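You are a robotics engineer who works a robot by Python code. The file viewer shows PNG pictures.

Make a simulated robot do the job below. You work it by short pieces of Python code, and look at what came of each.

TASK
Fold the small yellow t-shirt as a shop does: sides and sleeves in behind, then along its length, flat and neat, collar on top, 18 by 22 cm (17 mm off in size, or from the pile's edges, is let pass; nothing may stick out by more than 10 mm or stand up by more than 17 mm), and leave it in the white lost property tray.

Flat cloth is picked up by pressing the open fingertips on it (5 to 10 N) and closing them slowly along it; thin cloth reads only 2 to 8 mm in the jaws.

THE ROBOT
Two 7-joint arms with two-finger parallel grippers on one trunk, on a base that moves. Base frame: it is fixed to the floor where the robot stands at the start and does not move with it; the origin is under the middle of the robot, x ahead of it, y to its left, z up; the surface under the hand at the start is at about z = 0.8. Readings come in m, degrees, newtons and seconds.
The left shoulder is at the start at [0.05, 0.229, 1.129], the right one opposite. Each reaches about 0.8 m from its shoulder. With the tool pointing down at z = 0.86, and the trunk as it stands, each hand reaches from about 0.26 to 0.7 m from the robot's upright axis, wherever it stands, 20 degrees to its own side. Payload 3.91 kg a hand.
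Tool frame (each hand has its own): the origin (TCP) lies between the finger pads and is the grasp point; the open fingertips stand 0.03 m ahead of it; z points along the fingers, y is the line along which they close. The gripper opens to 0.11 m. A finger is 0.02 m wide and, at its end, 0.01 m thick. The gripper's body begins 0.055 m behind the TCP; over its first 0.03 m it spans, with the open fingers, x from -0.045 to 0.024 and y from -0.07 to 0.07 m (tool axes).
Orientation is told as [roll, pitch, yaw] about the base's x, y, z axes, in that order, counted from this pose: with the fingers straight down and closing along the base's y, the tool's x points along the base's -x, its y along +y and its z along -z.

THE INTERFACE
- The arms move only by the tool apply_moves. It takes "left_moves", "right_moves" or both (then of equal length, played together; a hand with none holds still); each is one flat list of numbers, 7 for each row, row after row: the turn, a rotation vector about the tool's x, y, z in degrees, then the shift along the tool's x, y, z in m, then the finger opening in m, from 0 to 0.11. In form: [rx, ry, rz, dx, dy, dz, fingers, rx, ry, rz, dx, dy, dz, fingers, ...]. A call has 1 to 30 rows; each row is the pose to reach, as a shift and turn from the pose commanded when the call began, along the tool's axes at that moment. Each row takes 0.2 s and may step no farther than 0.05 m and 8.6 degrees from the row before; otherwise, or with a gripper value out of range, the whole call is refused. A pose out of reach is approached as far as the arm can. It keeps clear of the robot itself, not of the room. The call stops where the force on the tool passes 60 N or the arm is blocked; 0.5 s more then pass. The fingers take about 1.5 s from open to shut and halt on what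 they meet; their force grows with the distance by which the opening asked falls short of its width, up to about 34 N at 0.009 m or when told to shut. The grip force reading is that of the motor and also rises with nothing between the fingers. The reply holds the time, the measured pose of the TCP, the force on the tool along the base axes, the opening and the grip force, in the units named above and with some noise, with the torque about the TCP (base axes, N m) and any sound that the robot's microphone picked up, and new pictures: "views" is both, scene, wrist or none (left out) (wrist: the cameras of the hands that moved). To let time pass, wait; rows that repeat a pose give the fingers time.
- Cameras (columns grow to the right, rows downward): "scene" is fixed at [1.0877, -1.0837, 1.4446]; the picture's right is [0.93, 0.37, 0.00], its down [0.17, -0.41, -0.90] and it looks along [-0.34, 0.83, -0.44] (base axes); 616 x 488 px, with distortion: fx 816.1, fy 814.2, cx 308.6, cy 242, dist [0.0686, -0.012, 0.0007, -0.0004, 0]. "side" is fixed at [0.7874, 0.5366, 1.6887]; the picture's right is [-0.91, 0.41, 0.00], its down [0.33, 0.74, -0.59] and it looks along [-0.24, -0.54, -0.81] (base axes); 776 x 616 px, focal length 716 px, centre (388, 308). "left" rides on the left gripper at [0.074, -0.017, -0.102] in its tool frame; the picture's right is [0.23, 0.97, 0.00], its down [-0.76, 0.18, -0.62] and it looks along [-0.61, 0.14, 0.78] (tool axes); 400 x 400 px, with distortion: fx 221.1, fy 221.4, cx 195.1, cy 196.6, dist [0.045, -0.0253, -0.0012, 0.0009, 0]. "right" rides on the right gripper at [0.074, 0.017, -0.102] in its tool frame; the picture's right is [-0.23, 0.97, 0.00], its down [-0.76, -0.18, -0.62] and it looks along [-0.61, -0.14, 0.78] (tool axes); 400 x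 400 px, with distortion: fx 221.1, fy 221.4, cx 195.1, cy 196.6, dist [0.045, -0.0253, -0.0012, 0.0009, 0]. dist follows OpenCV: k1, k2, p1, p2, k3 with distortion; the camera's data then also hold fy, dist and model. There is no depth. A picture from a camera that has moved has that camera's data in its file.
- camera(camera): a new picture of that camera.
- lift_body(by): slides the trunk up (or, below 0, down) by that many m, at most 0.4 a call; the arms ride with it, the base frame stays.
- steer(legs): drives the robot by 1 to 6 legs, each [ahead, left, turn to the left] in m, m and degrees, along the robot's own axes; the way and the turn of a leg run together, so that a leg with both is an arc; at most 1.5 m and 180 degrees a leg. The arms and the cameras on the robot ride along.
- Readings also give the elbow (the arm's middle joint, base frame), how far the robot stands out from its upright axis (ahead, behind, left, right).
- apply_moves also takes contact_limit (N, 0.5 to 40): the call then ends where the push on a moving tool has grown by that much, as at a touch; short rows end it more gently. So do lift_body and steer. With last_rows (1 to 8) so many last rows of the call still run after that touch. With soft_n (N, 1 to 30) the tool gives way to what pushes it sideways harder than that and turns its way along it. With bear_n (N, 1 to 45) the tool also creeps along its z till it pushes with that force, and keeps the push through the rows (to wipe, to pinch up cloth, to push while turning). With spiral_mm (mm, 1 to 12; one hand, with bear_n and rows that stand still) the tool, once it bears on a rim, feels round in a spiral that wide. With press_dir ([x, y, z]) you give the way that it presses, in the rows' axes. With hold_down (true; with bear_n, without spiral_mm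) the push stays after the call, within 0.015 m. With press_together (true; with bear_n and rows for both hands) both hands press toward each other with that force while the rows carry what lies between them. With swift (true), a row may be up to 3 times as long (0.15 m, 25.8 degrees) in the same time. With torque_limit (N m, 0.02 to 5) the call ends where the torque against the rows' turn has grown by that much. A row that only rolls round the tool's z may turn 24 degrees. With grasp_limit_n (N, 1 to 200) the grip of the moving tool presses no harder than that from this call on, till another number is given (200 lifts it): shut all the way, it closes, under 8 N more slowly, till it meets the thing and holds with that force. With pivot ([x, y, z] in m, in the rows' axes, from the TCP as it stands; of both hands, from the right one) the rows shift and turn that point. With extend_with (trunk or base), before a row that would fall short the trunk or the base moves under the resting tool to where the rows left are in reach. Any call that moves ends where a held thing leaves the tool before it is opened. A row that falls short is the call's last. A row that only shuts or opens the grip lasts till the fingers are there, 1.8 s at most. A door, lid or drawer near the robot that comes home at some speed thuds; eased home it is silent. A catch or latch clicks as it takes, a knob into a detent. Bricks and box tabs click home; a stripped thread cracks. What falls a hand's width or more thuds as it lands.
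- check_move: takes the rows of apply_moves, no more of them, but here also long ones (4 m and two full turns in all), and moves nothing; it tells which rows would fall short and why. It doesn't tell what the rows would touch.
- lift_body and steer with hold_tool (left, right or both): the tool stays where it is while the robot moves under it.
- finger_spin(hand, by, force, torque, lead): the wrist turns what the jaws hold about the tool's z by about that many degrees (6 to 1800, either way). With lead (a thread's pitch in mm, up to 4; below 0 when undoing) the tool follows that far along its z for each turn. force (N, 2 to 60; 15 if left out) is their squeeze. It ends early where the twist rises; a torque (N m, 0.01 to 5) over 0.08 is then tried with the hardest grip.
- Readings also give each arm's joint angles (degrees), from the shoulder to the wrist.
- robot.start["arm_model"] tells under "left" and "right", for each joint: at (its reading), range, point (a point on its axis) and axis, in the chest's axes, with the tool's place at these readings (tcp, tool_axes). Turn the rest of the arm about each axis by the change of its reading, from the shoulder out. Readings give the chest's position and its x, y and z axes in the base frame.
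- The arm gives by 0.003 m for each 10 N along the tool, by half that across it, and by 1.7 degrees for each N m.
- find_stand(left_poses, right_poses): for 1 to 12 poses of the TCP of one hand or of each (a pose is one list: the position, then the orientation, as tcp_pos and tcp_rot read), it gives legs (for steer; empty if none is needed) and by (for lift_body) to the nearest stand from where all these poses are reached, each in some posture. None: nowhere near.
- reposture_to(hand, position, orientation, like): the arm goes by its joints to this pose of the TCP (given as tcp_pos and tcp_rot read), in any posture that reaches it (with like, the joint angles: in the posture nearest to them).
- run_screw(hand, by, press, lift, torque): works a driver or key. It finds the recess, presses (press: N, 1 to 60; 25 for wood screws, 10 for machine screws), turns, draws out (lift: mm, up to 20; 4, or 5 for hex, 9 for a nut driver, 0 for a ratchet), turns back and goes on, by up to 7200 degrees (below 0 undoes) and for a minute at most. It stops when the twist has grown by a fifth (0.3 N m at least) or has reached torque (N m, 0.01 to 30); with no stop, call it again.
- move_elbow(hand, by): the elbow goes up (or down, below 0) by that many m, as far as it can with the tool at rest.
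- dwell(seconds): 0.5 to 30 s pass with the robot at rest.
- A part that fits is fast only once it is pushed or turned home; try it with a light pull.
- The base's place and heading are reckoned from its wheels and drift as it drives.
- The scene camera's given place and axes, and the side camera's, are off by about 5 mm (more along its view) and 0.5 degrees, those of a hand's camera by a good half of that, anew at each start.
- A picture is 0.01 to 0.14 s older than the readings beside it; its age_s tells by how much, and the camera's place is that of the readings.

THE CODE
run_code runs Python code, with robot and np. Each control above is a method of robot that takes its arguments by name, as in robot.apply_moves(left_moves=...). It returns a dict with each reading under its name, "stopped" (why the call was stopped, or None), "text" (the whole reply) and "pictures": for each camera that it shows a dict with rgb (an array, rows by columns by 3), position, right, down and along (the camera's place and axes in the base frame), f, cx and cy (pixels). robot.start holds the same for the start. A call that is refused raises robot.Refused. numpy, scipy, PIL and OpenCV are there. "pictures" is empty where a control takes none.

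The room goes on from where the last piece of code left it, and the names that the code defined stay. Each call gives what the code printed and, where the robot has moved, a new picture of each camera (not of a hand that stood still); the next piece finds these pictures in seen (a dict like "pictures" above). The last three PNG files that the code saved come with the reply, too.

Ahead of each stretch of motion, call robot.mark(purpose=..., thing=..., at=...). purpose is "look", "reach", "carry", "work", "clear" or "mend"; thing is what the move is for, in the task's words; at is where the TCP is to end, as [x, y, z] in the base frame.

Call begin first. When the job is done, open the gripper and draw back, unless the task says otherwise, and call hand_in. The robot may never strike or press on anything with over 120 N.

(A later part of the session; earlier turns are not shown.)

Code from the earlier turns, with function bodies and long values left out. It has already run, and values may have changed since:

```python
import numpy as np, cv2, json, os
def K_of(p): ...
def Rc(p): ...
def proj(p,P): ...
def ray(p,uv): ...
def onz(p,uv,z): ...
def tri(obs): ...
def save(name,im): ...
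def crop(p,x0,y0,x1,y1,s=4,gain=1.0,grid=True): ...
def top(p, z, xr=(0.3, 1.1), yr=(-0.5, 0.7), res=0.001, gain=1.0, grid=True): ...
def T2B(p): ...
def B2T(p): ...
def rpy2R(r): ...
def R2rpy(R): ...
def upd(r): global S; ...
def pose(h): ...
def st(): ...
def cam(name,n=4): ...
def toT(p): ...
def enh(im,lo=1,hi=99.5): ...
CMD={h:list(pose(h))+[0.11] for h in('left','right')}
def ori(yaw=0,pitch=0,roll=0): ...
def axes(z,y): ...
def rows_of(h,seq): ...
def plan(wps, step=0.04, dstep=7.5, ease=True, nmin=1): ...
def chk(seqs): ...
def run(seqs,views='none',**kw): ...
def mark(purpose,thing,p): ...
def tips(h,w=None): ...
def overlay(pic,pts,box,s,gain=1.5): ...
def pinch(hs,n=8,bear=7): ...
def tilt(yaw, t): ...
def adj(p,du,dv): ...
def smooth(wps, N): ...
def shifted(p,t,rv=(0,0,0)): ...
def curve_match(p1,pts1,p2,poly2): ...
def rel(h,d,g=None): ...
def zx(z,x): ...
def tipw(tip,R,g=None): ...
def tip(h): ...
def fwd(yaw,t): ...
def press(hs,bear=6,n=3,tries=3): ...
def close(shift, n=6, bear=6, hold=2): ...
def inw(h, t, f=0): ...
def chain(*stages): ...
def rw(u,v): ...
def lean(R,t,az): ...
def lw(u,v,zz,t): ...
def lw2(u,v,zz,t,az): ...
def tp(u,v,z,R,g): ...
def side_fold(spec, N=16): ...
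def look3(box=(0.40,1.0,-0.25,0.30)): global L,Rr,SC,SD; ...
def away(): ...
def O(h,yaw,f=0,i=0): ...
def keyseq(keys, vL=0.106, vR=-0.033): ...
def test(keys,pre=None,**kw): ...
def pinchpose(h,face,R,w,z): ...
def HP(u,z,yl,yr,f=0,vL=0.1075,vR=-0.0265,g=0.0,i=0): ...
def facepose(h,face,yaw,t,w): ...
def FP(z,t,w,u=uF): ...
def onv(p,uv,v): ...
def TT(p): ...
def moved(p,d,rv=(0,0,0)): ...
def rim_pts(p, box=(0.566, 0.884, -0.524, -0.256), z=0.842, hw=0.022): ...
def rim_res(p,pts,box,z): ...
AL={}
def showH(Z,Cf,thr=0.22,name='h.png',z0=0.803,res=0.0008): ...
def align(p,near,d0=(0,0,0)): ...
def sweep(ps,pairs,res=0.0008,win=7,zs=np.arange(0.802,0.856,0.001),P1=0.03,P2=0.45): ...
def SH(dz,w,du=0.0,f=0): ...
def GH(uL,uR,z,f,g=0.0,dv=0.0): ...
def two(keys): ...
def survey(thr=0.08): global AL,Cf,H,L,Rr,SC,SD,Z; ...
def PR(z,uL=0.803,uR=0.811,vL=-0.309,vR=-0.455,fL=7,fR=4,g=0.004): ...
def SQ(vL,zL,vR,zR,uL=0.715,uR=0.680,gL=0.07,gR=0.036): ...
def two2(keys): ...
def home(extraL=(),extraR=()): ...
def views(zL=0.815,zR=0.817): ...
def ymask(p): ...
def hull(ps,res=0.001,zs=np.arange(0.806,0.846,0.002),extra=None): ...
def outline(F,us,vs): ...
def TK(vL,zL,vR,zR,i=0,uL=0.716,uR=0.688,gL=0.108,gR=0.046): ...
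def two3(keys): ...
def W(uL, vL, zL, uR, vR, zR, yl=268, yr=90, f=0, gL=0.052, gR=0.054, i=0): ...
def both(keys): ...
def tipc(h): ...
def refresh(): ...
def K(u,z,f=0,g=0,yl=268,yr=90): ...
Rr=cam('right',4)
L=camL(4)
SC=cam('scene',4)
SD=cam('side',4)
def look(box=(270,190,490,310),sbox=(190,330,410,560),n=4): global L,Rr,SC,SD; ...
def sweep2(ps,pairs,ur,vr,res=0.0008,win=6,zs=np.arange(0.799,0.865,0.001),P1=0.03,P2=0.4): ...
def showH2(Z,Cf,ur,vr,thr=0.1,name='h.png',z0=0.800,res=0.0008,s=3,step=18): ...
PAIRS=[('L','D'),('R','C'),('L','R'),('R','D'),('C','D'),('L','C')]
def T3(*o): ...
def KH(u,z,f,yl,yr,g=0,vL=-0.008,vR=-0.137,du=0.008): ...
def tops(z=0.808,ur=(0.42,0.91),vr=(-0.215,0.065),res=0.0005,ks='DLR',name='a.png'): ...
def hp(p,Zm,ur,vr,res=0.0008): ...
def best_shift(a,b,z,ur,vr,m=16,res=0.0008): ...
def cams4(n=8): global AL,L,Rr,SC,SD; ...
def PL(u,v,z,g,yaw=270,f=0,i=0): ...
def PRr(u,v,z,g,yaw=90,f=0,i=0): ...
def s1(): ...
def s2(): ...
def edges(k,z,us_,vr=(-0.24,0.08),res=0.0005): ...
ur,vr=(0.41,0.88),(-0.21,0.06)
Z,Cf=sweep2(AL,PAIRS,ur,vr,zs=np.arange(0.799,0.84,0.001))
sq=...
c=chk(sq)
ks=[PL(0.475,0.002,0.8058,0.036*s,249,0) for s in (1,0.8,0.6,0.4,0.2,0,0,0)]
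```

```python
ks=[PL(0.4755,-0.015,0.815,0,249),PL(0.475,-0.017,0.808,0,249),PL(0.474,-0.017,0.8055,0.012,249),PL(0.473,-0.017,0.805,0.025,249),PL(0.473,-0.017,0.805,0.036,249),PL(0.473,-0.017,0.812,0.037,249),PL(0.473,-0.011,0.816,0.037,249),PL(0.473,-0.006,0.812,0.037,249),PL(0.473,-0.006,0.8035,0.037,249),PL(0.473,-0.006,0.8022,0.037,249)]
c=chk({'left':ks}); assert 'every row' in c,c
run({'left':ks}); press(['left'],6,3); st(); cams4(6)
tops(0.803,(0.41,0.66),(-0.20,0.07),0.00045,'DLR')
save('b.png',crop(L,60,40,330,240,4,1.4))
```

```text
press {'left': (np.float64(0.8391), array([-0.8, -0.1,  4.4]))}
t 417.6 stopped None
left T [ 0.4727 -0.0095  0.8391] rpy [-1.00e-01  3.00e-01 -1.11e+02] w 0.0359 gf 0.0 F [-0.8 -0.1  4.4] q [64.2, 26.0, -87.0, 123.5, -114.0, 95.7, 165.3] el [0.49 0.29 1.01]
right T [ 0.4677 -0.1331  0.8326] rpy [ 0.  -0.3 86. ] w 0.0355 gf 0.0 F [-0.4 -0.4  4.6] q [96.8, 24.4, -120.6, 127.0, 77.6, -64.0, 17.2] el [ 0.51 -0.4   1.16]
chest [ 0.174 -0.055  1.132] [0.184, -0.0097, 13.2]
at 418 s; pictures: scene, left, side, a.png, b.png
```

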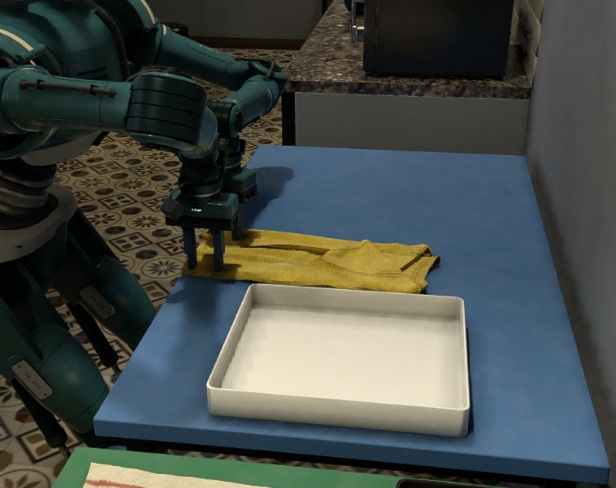

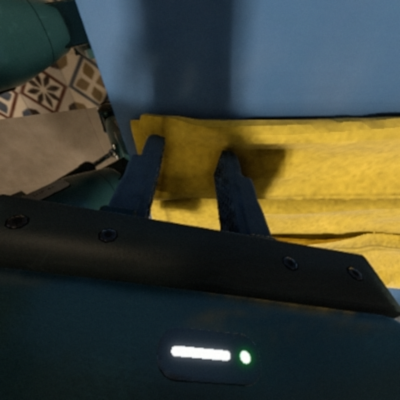

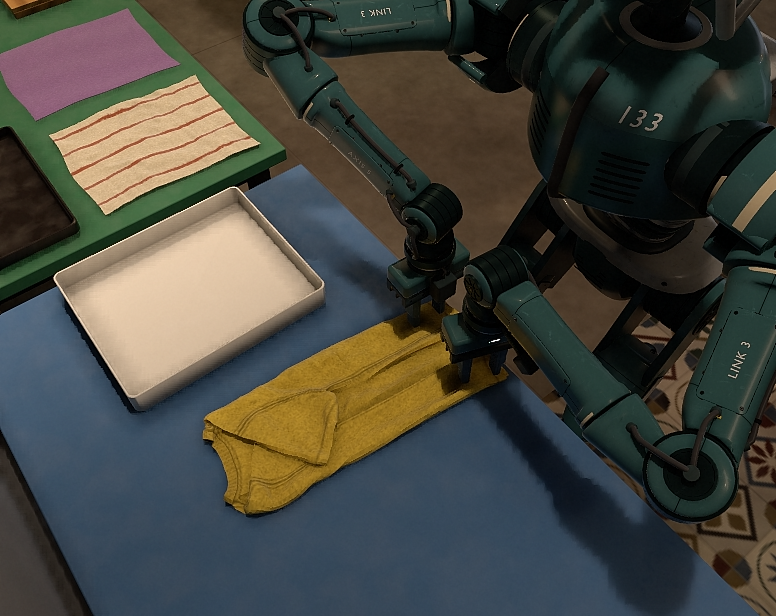

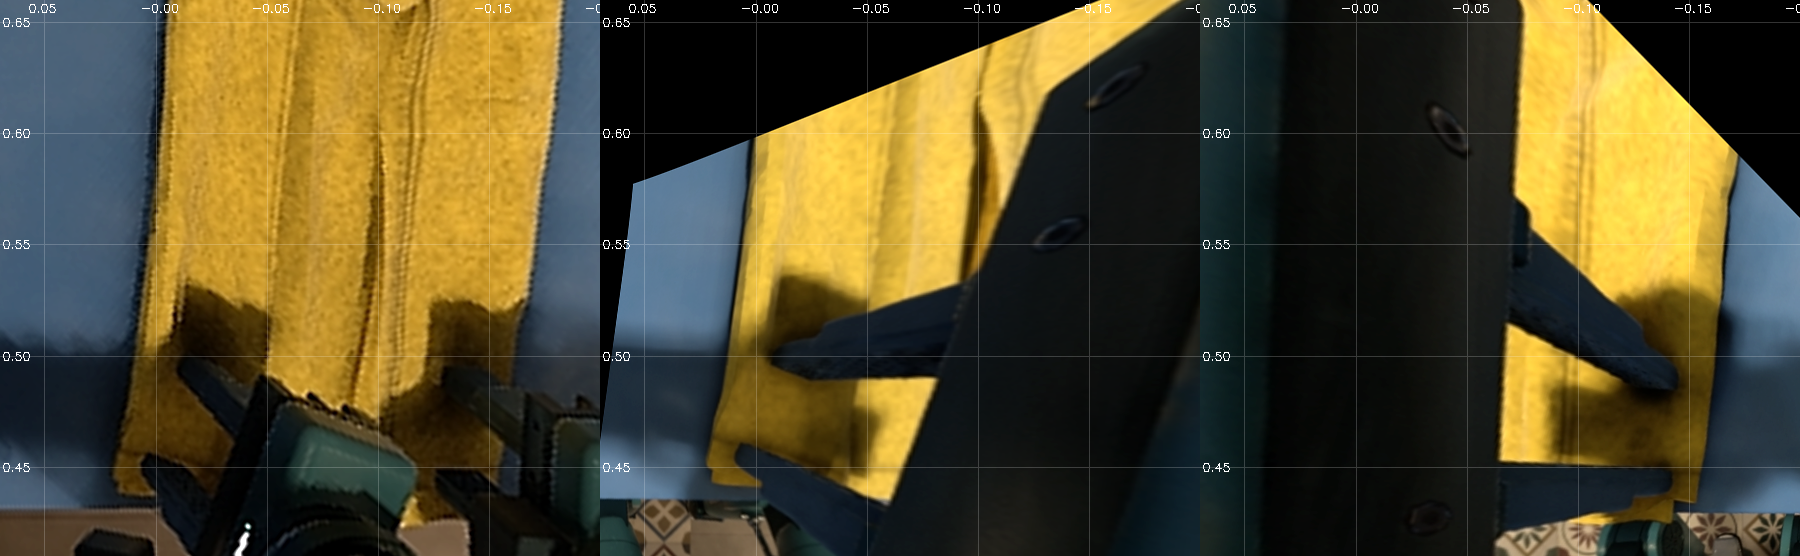

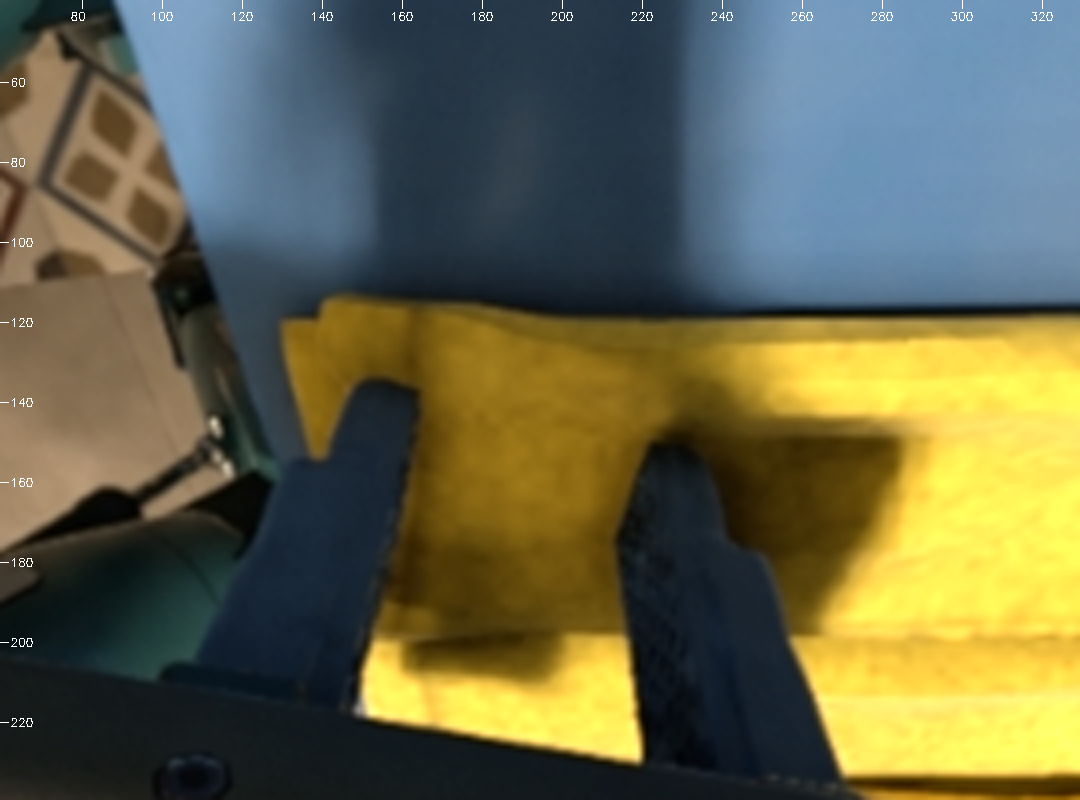

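```python
mark('work','yellow t-shirt hem',[0.60,-0.075,0.99])
close({'left':0,'right':0},n=6,bear=6); st()
for h in CMD: CMD[h][2]=0.0
def KF(u,z,yl,yr,f=0,vc=-0.07,du=0.005,g=0,hw=0.0635): return PL(u+du/2,vc+hw,z,g,yl,f),PRr(u-du/2,vc-hw,z,g,yr,f)
sq=smooth(both([KF(0.474,0.83,249,86),KF(0.487,0.885,250,86,0,-0.071),KF(0.515,0.945,252,86,0,-0.073,0.008),KF(0.57,0.975,256,86,0,-0.079,0.01)]),14)
c=chk(sq); print(c); assert 'every row' in c,c
run(sq); st(); cams4(6)
tops(0.808,(0.52,0.88),(-0.22,0.05),0.00045,'DLR')
save('b.png',crop(SC,200,100,470,310,5,1.3))
```

```text
t 421.6 stopped None
left T [ 0.4728 -0.0099  0.8387] rpy [   0.     0.2 -111.1] w 0.0023 gf 30.1 F [-0.1 -0.3  6. ] q [64.1, 26.0, -87.1, 123.5, -114.2, 95.7, 165.1] el [0.49 0.29 1.01]
right T [ 0.4679 -0.1328  0.8325] rpy [-0.2 -0.3 86.1] w 0.0035 gf 33.8 F [-0.8  0.6  5.2] q [96.8, 24.4, -120.5, 127.0, 77.4, -64.1, 17.2] el [ 0.51 -0.4   1.16]
chest [ 0.174 -0.055  1.132] [0.1841, -0.0097, 13.2]
every row is in reach
t 425.0 stopped None
left T [ 0.5748 -0.0178  1.0083] rpy [ 2.000e-01  1.000e-01 -1.039e+02] w 0.0023 gf 30.0 F [-0.1 -0.5  0. ] q [94.7, 23.3, -82.8, 105.3, -83.7, 97.6, 159.3] el [0.52 0.27 1.16]
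right T [ 0.5662 -0.142   1.0023] rpy [ 0.2  0.2 86. ] w 0.0035 gf 34.0 F [-0.8  0.2 -0.4] q [113.2, 30.1, -104.7, 111.2, 108.0, -80.9, -9.6] el [ 0.48 -0.43  1.24]
chest [ 0.175 -0.055  1.13 ] [0.1841, -0.0097, 13.2]
at 425 s; pictures: scene, right, left, side, a.png, b.png
```

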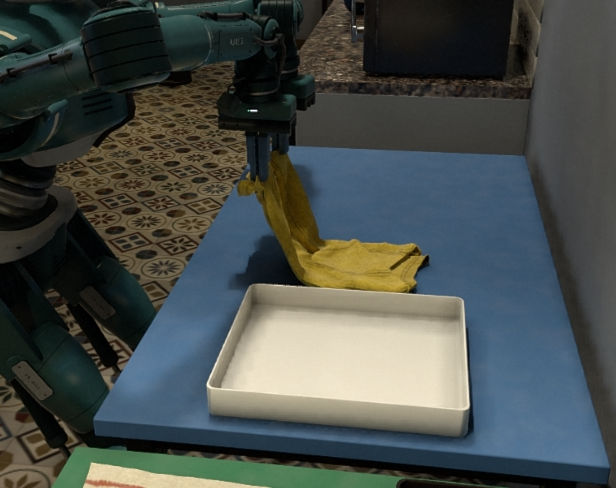

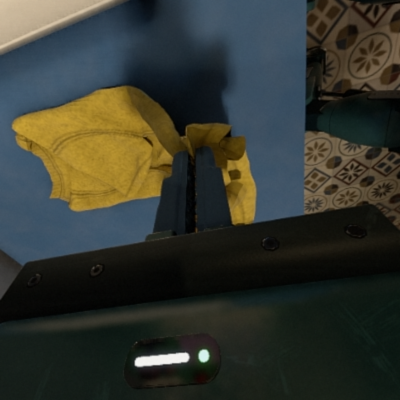

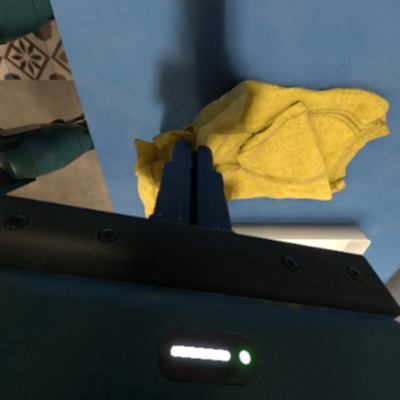

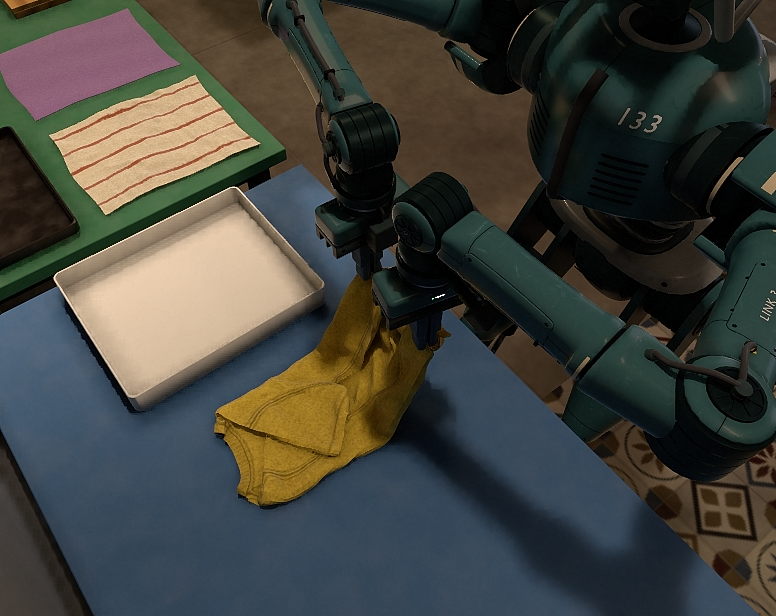

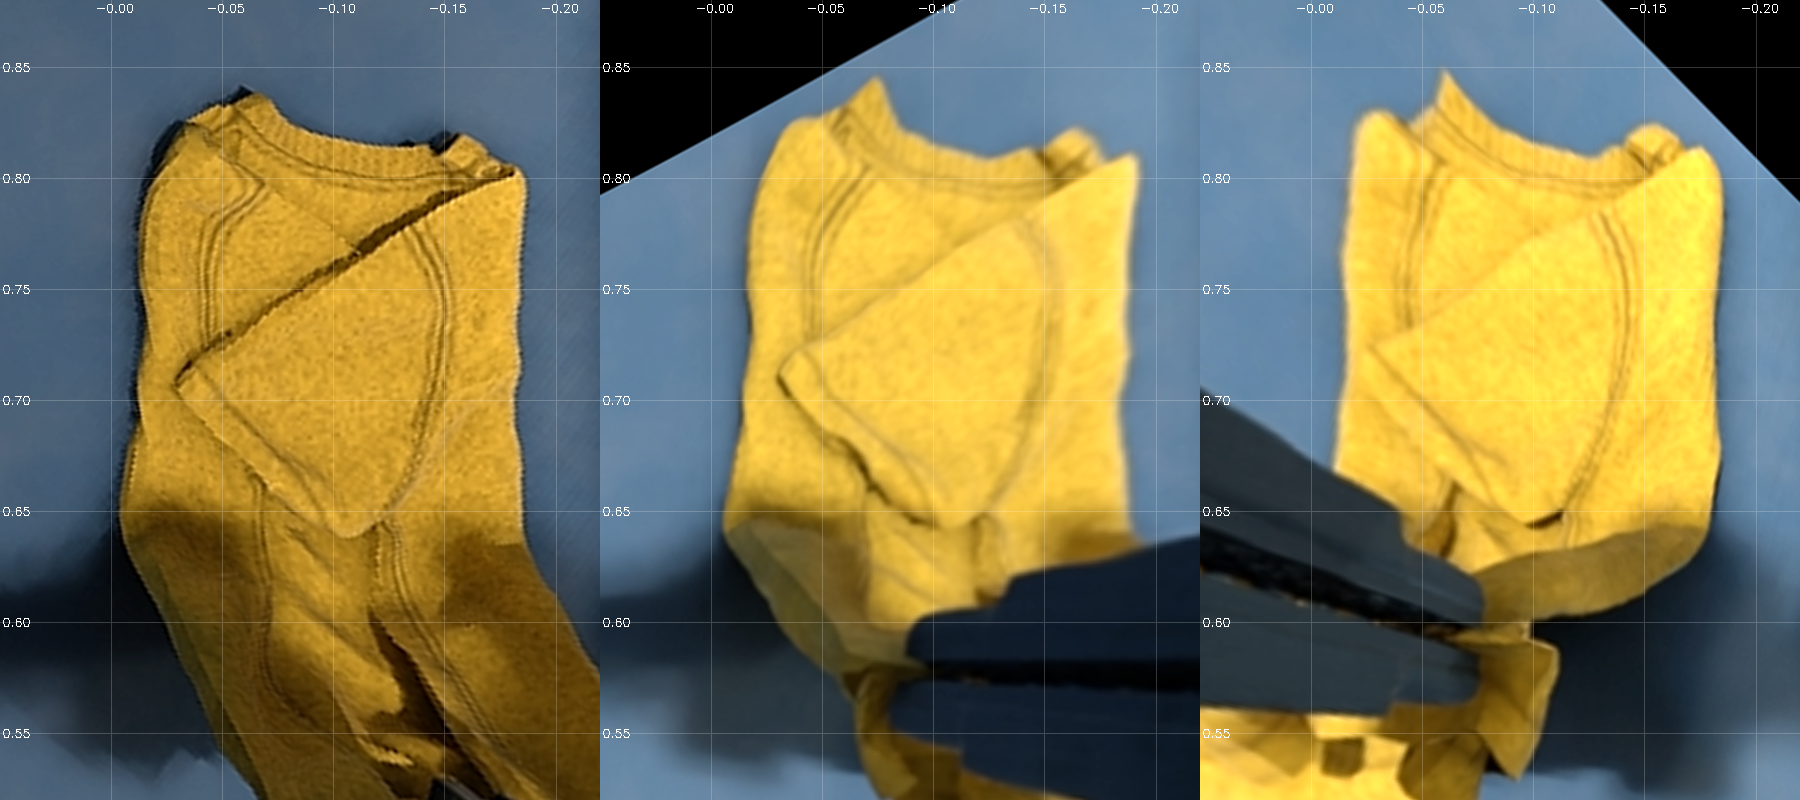

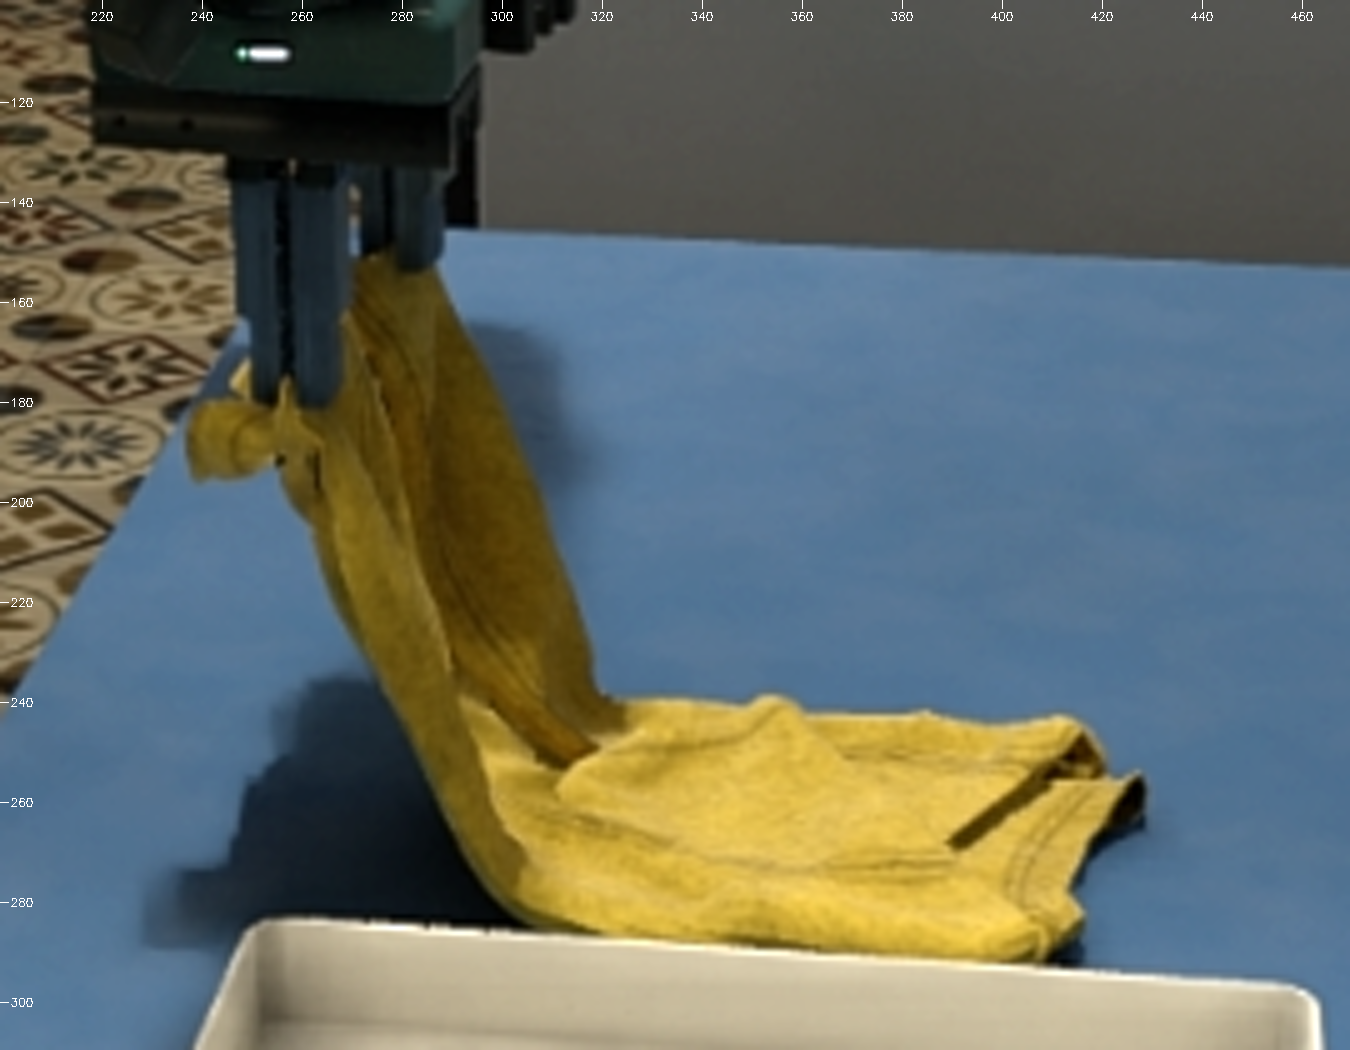

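```python
save('a.png',np.hstack([crop(L,120,70,280,230,5.5,1.3),crop(Rr,130,70,290,230,5.5,1.6)]))
save('b.png',np.hstack([crop(SD,320,260,470,460,5,1.7),np.pad(crop(SC,225,135,335,295,6,1.4),((0,40),(0,0),(0,0)))]))
```

```text
at 425 s; pictures: a.png, b.png
```

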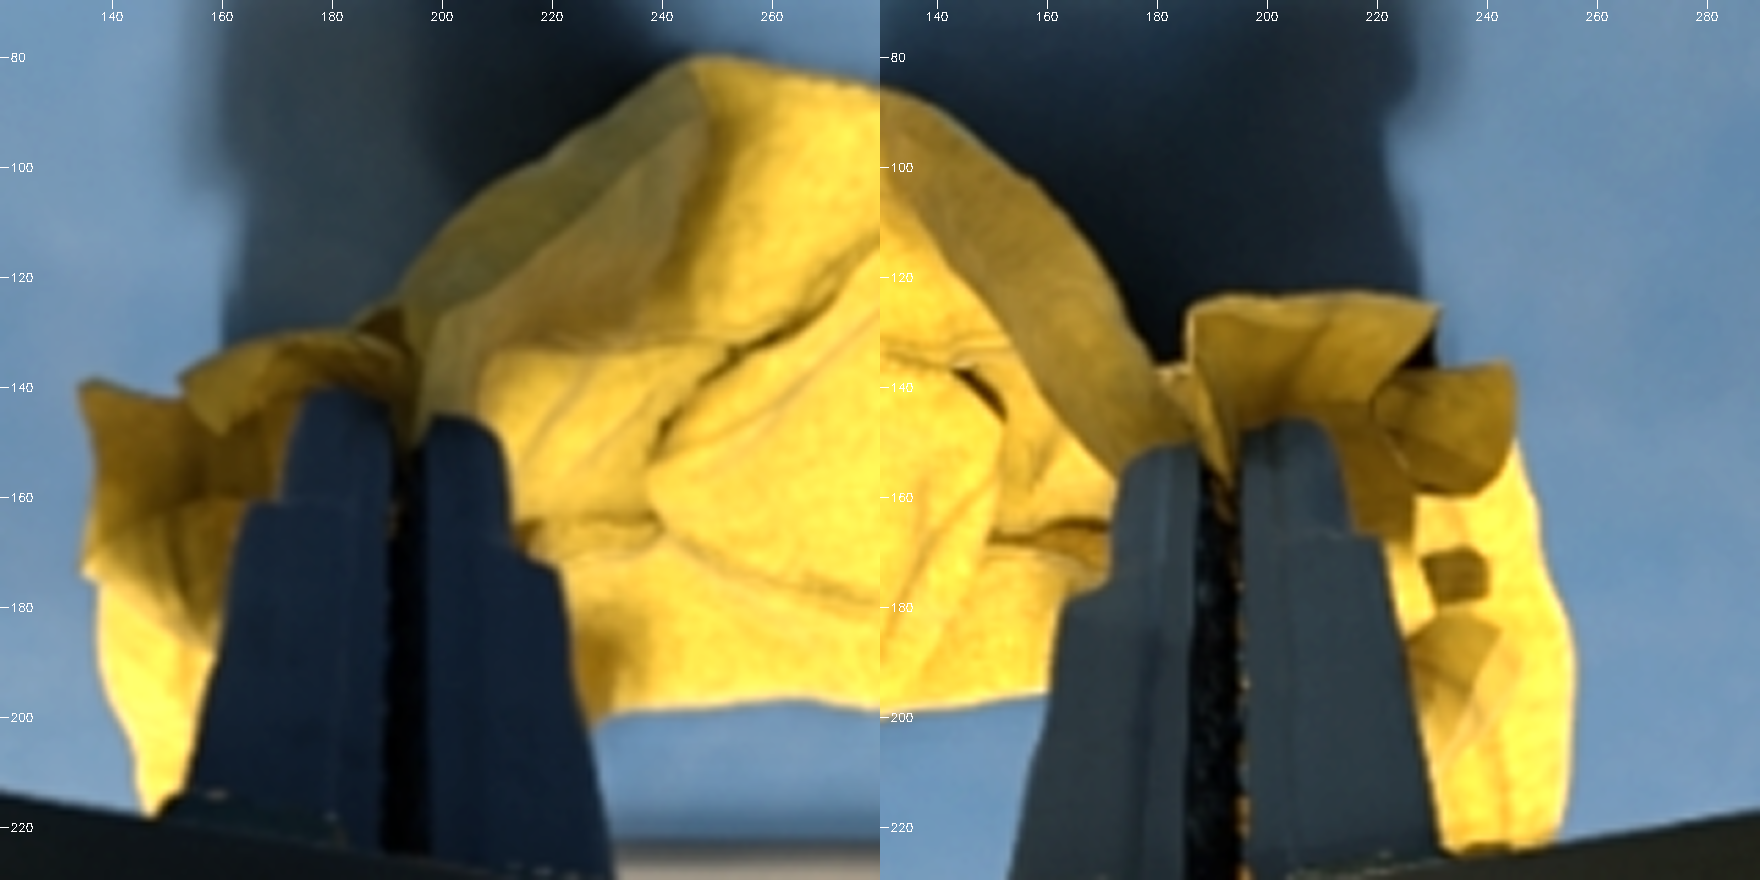

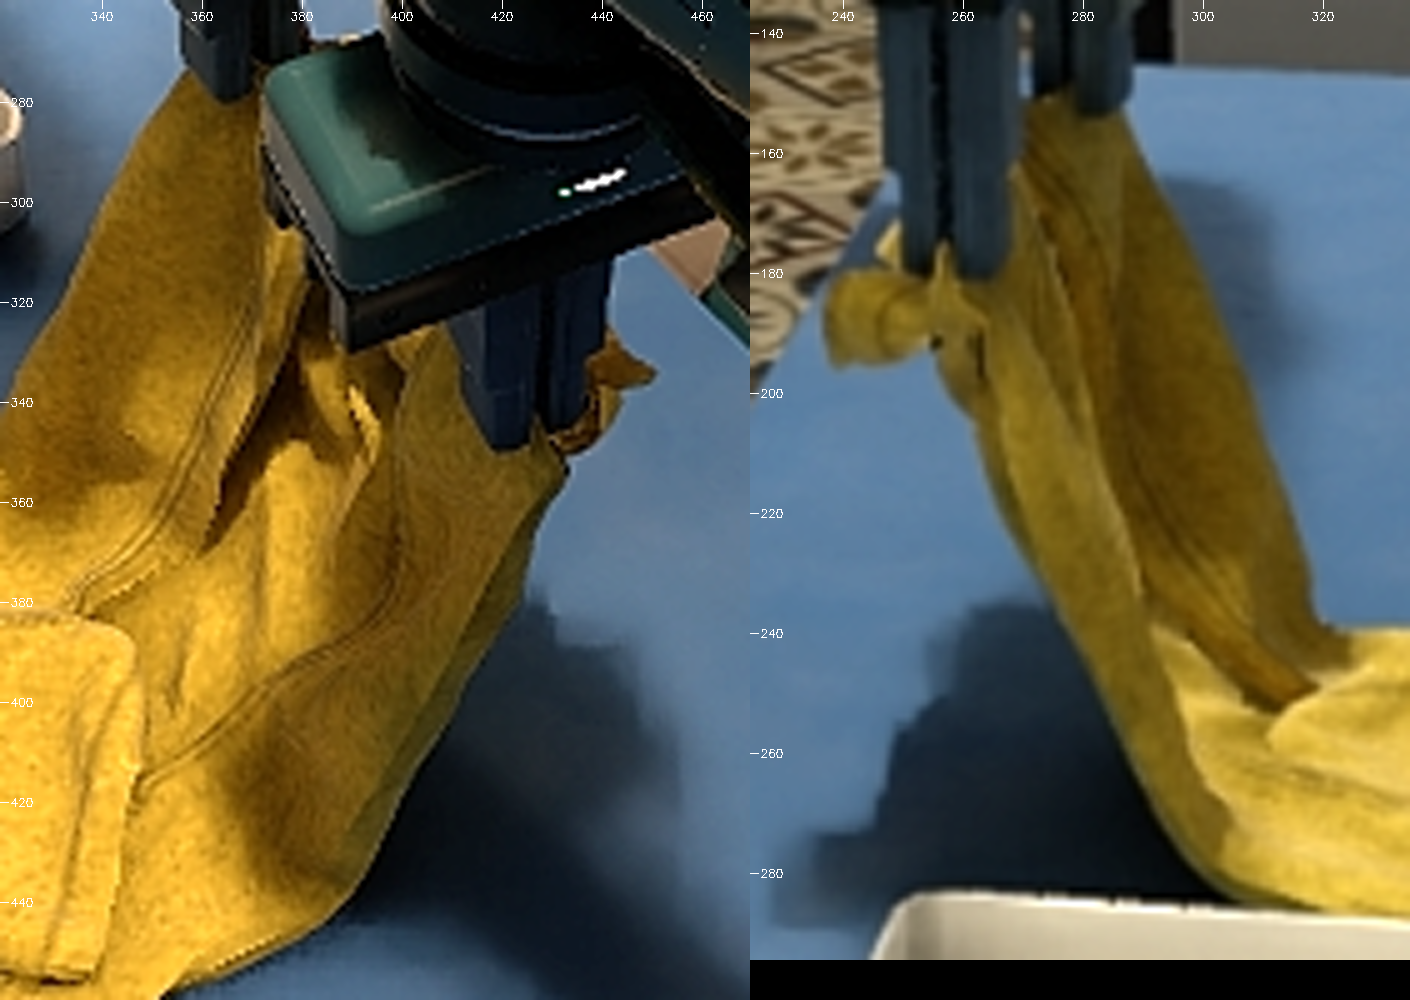

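```python
print(st())
```

```text
t 425.0 stopped None
left T [ 0.5748 -0.0178  1.0083] rpy [ 2.000e-01  1.000e-01 -1.039e+02] w 0.0023 gf 30.0 F [-0.1 -0.5  0. ] q [94.7, 23.3, -82.8, 105.3, -83.7, 97.6, 159.3] el [0.52 0.27 1.16]
right T [ 0.5662 -0.142   1.0023] rpy [ 0.2  0.2 86. ] w 0.0035 gf 34.0 F [-0.8  0.2 -0.4] q [113.2, 30.1, -104.7, 111.2, 108.0, -80.9, -9.6] el [ 0.48 -0.43  1.24]
chest [ 0.175 -0.055  1.13 ] [0.1841, -0.0097, 13.2]
None
at 425 s; pictures: none, as the robot has not moved
```

```python
look()
cams4()
tops(0.808,(0.42,0.91),(-0.25,0.065),0.0006,'DLR','c.png')
```

```text
at 425 s; pictures: a.png, b.png, c.png
```

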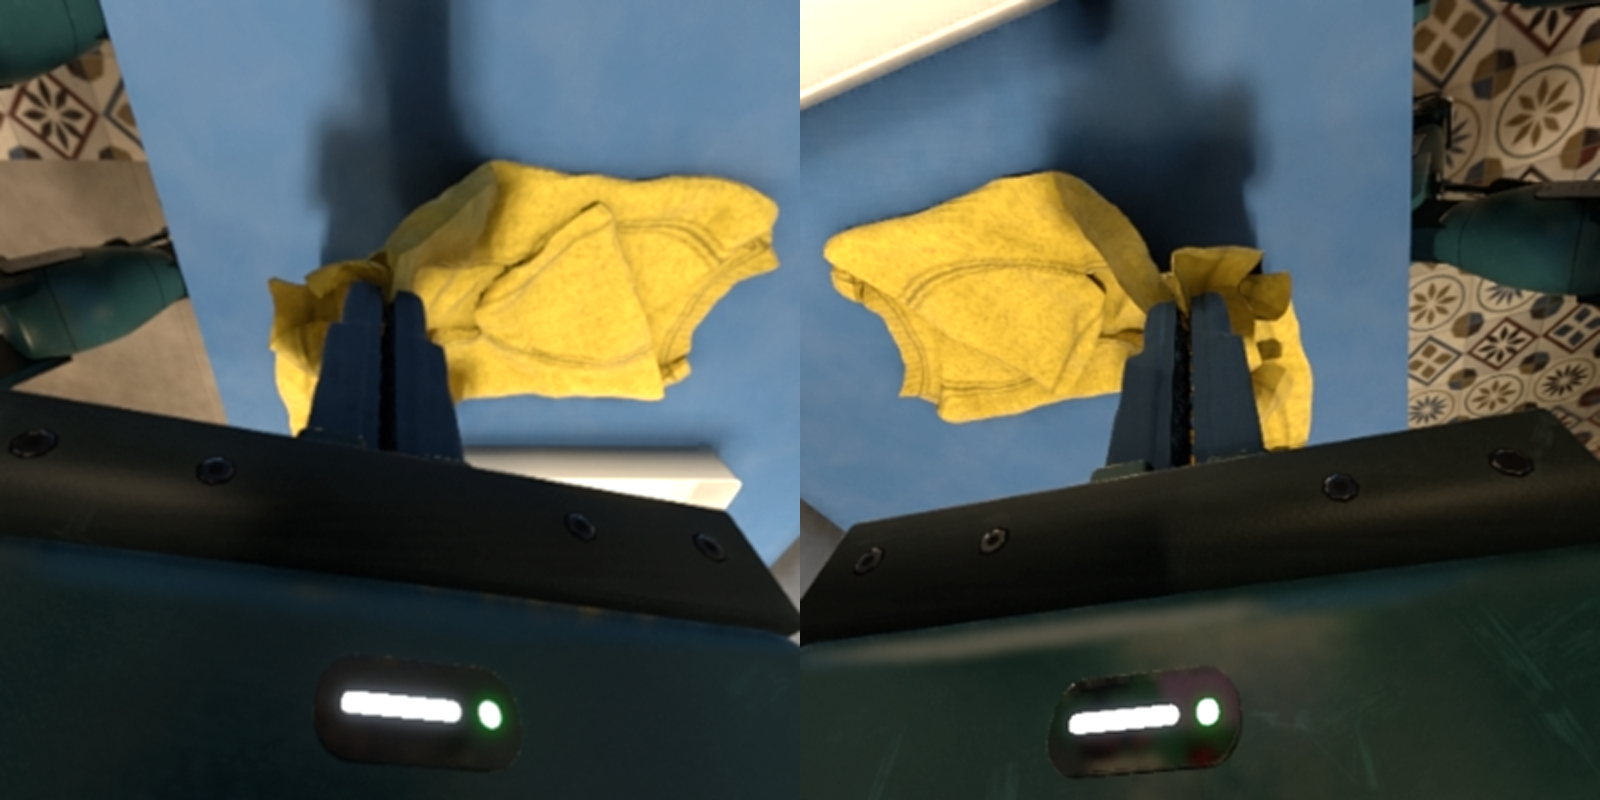

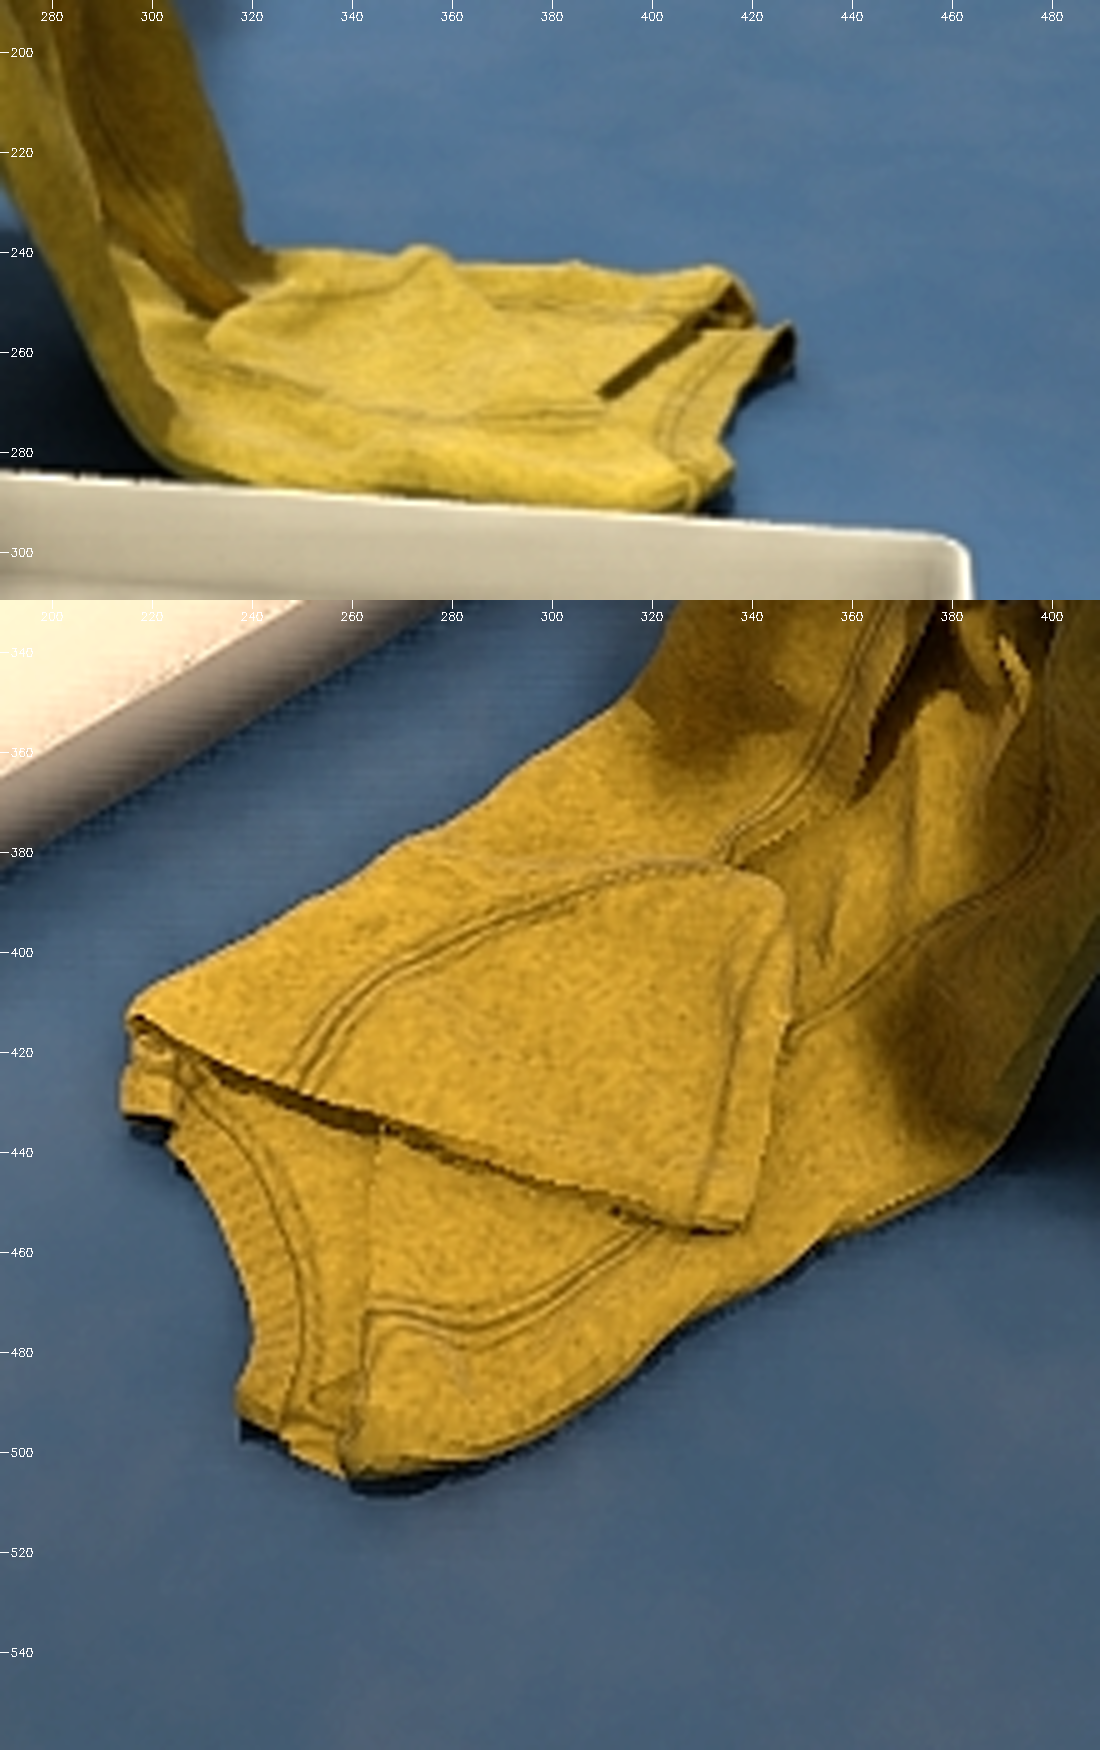

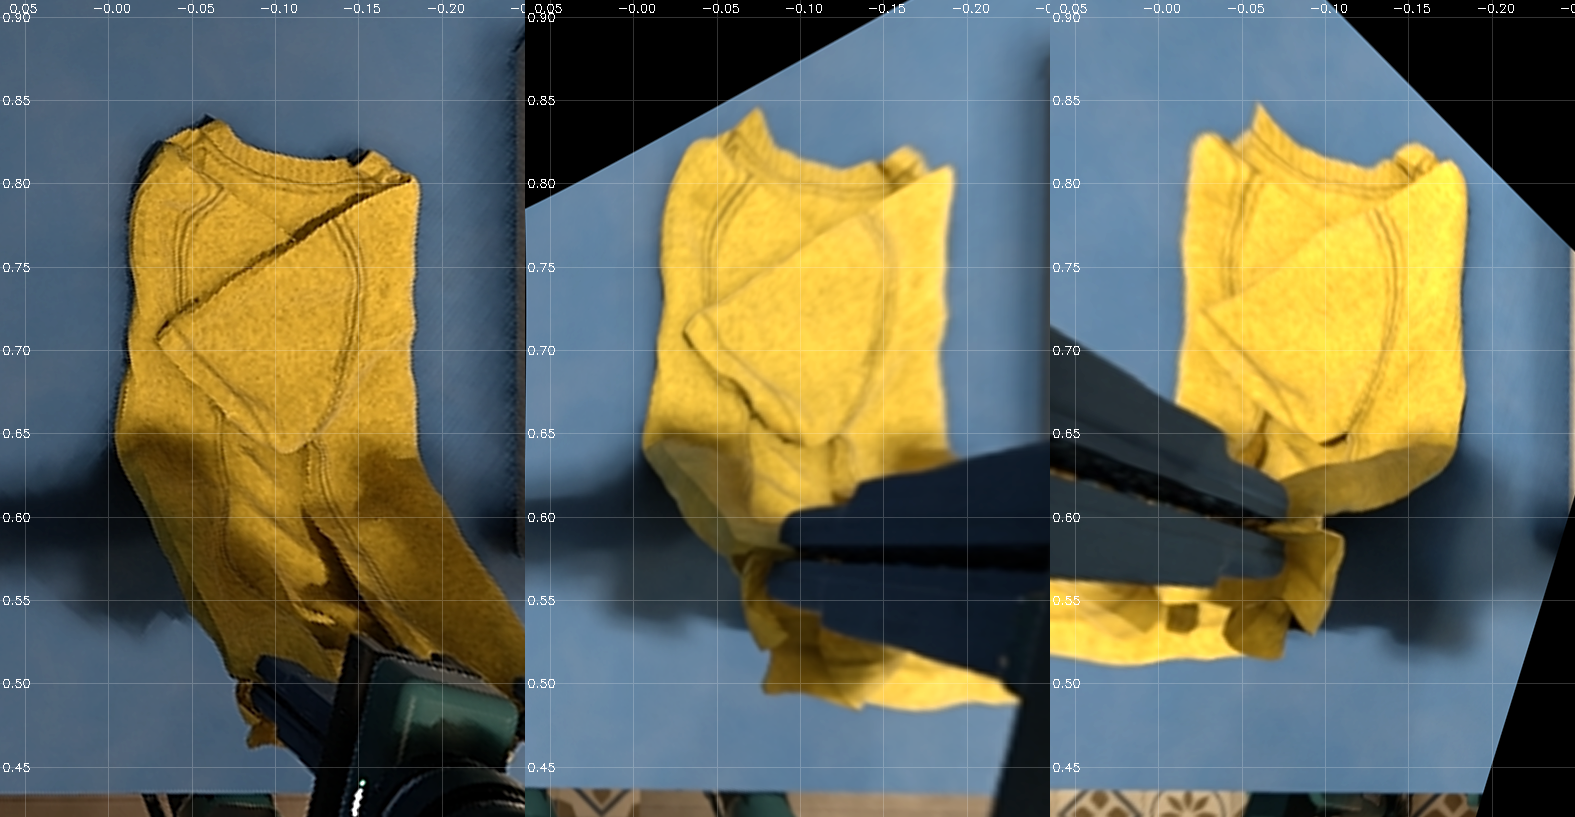

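```python
a=crop(SC,200,60,480,310,4,1.3); b=crop(SD,190,190,470,540,3.5,1.3)
save('a.png',a); save('b.png',b)
print(a.shape,b.shape)
```

```text
(1000, 1120, 3) (1225, 980, 3)
at 425 s; pictures: a.png, b.png
```

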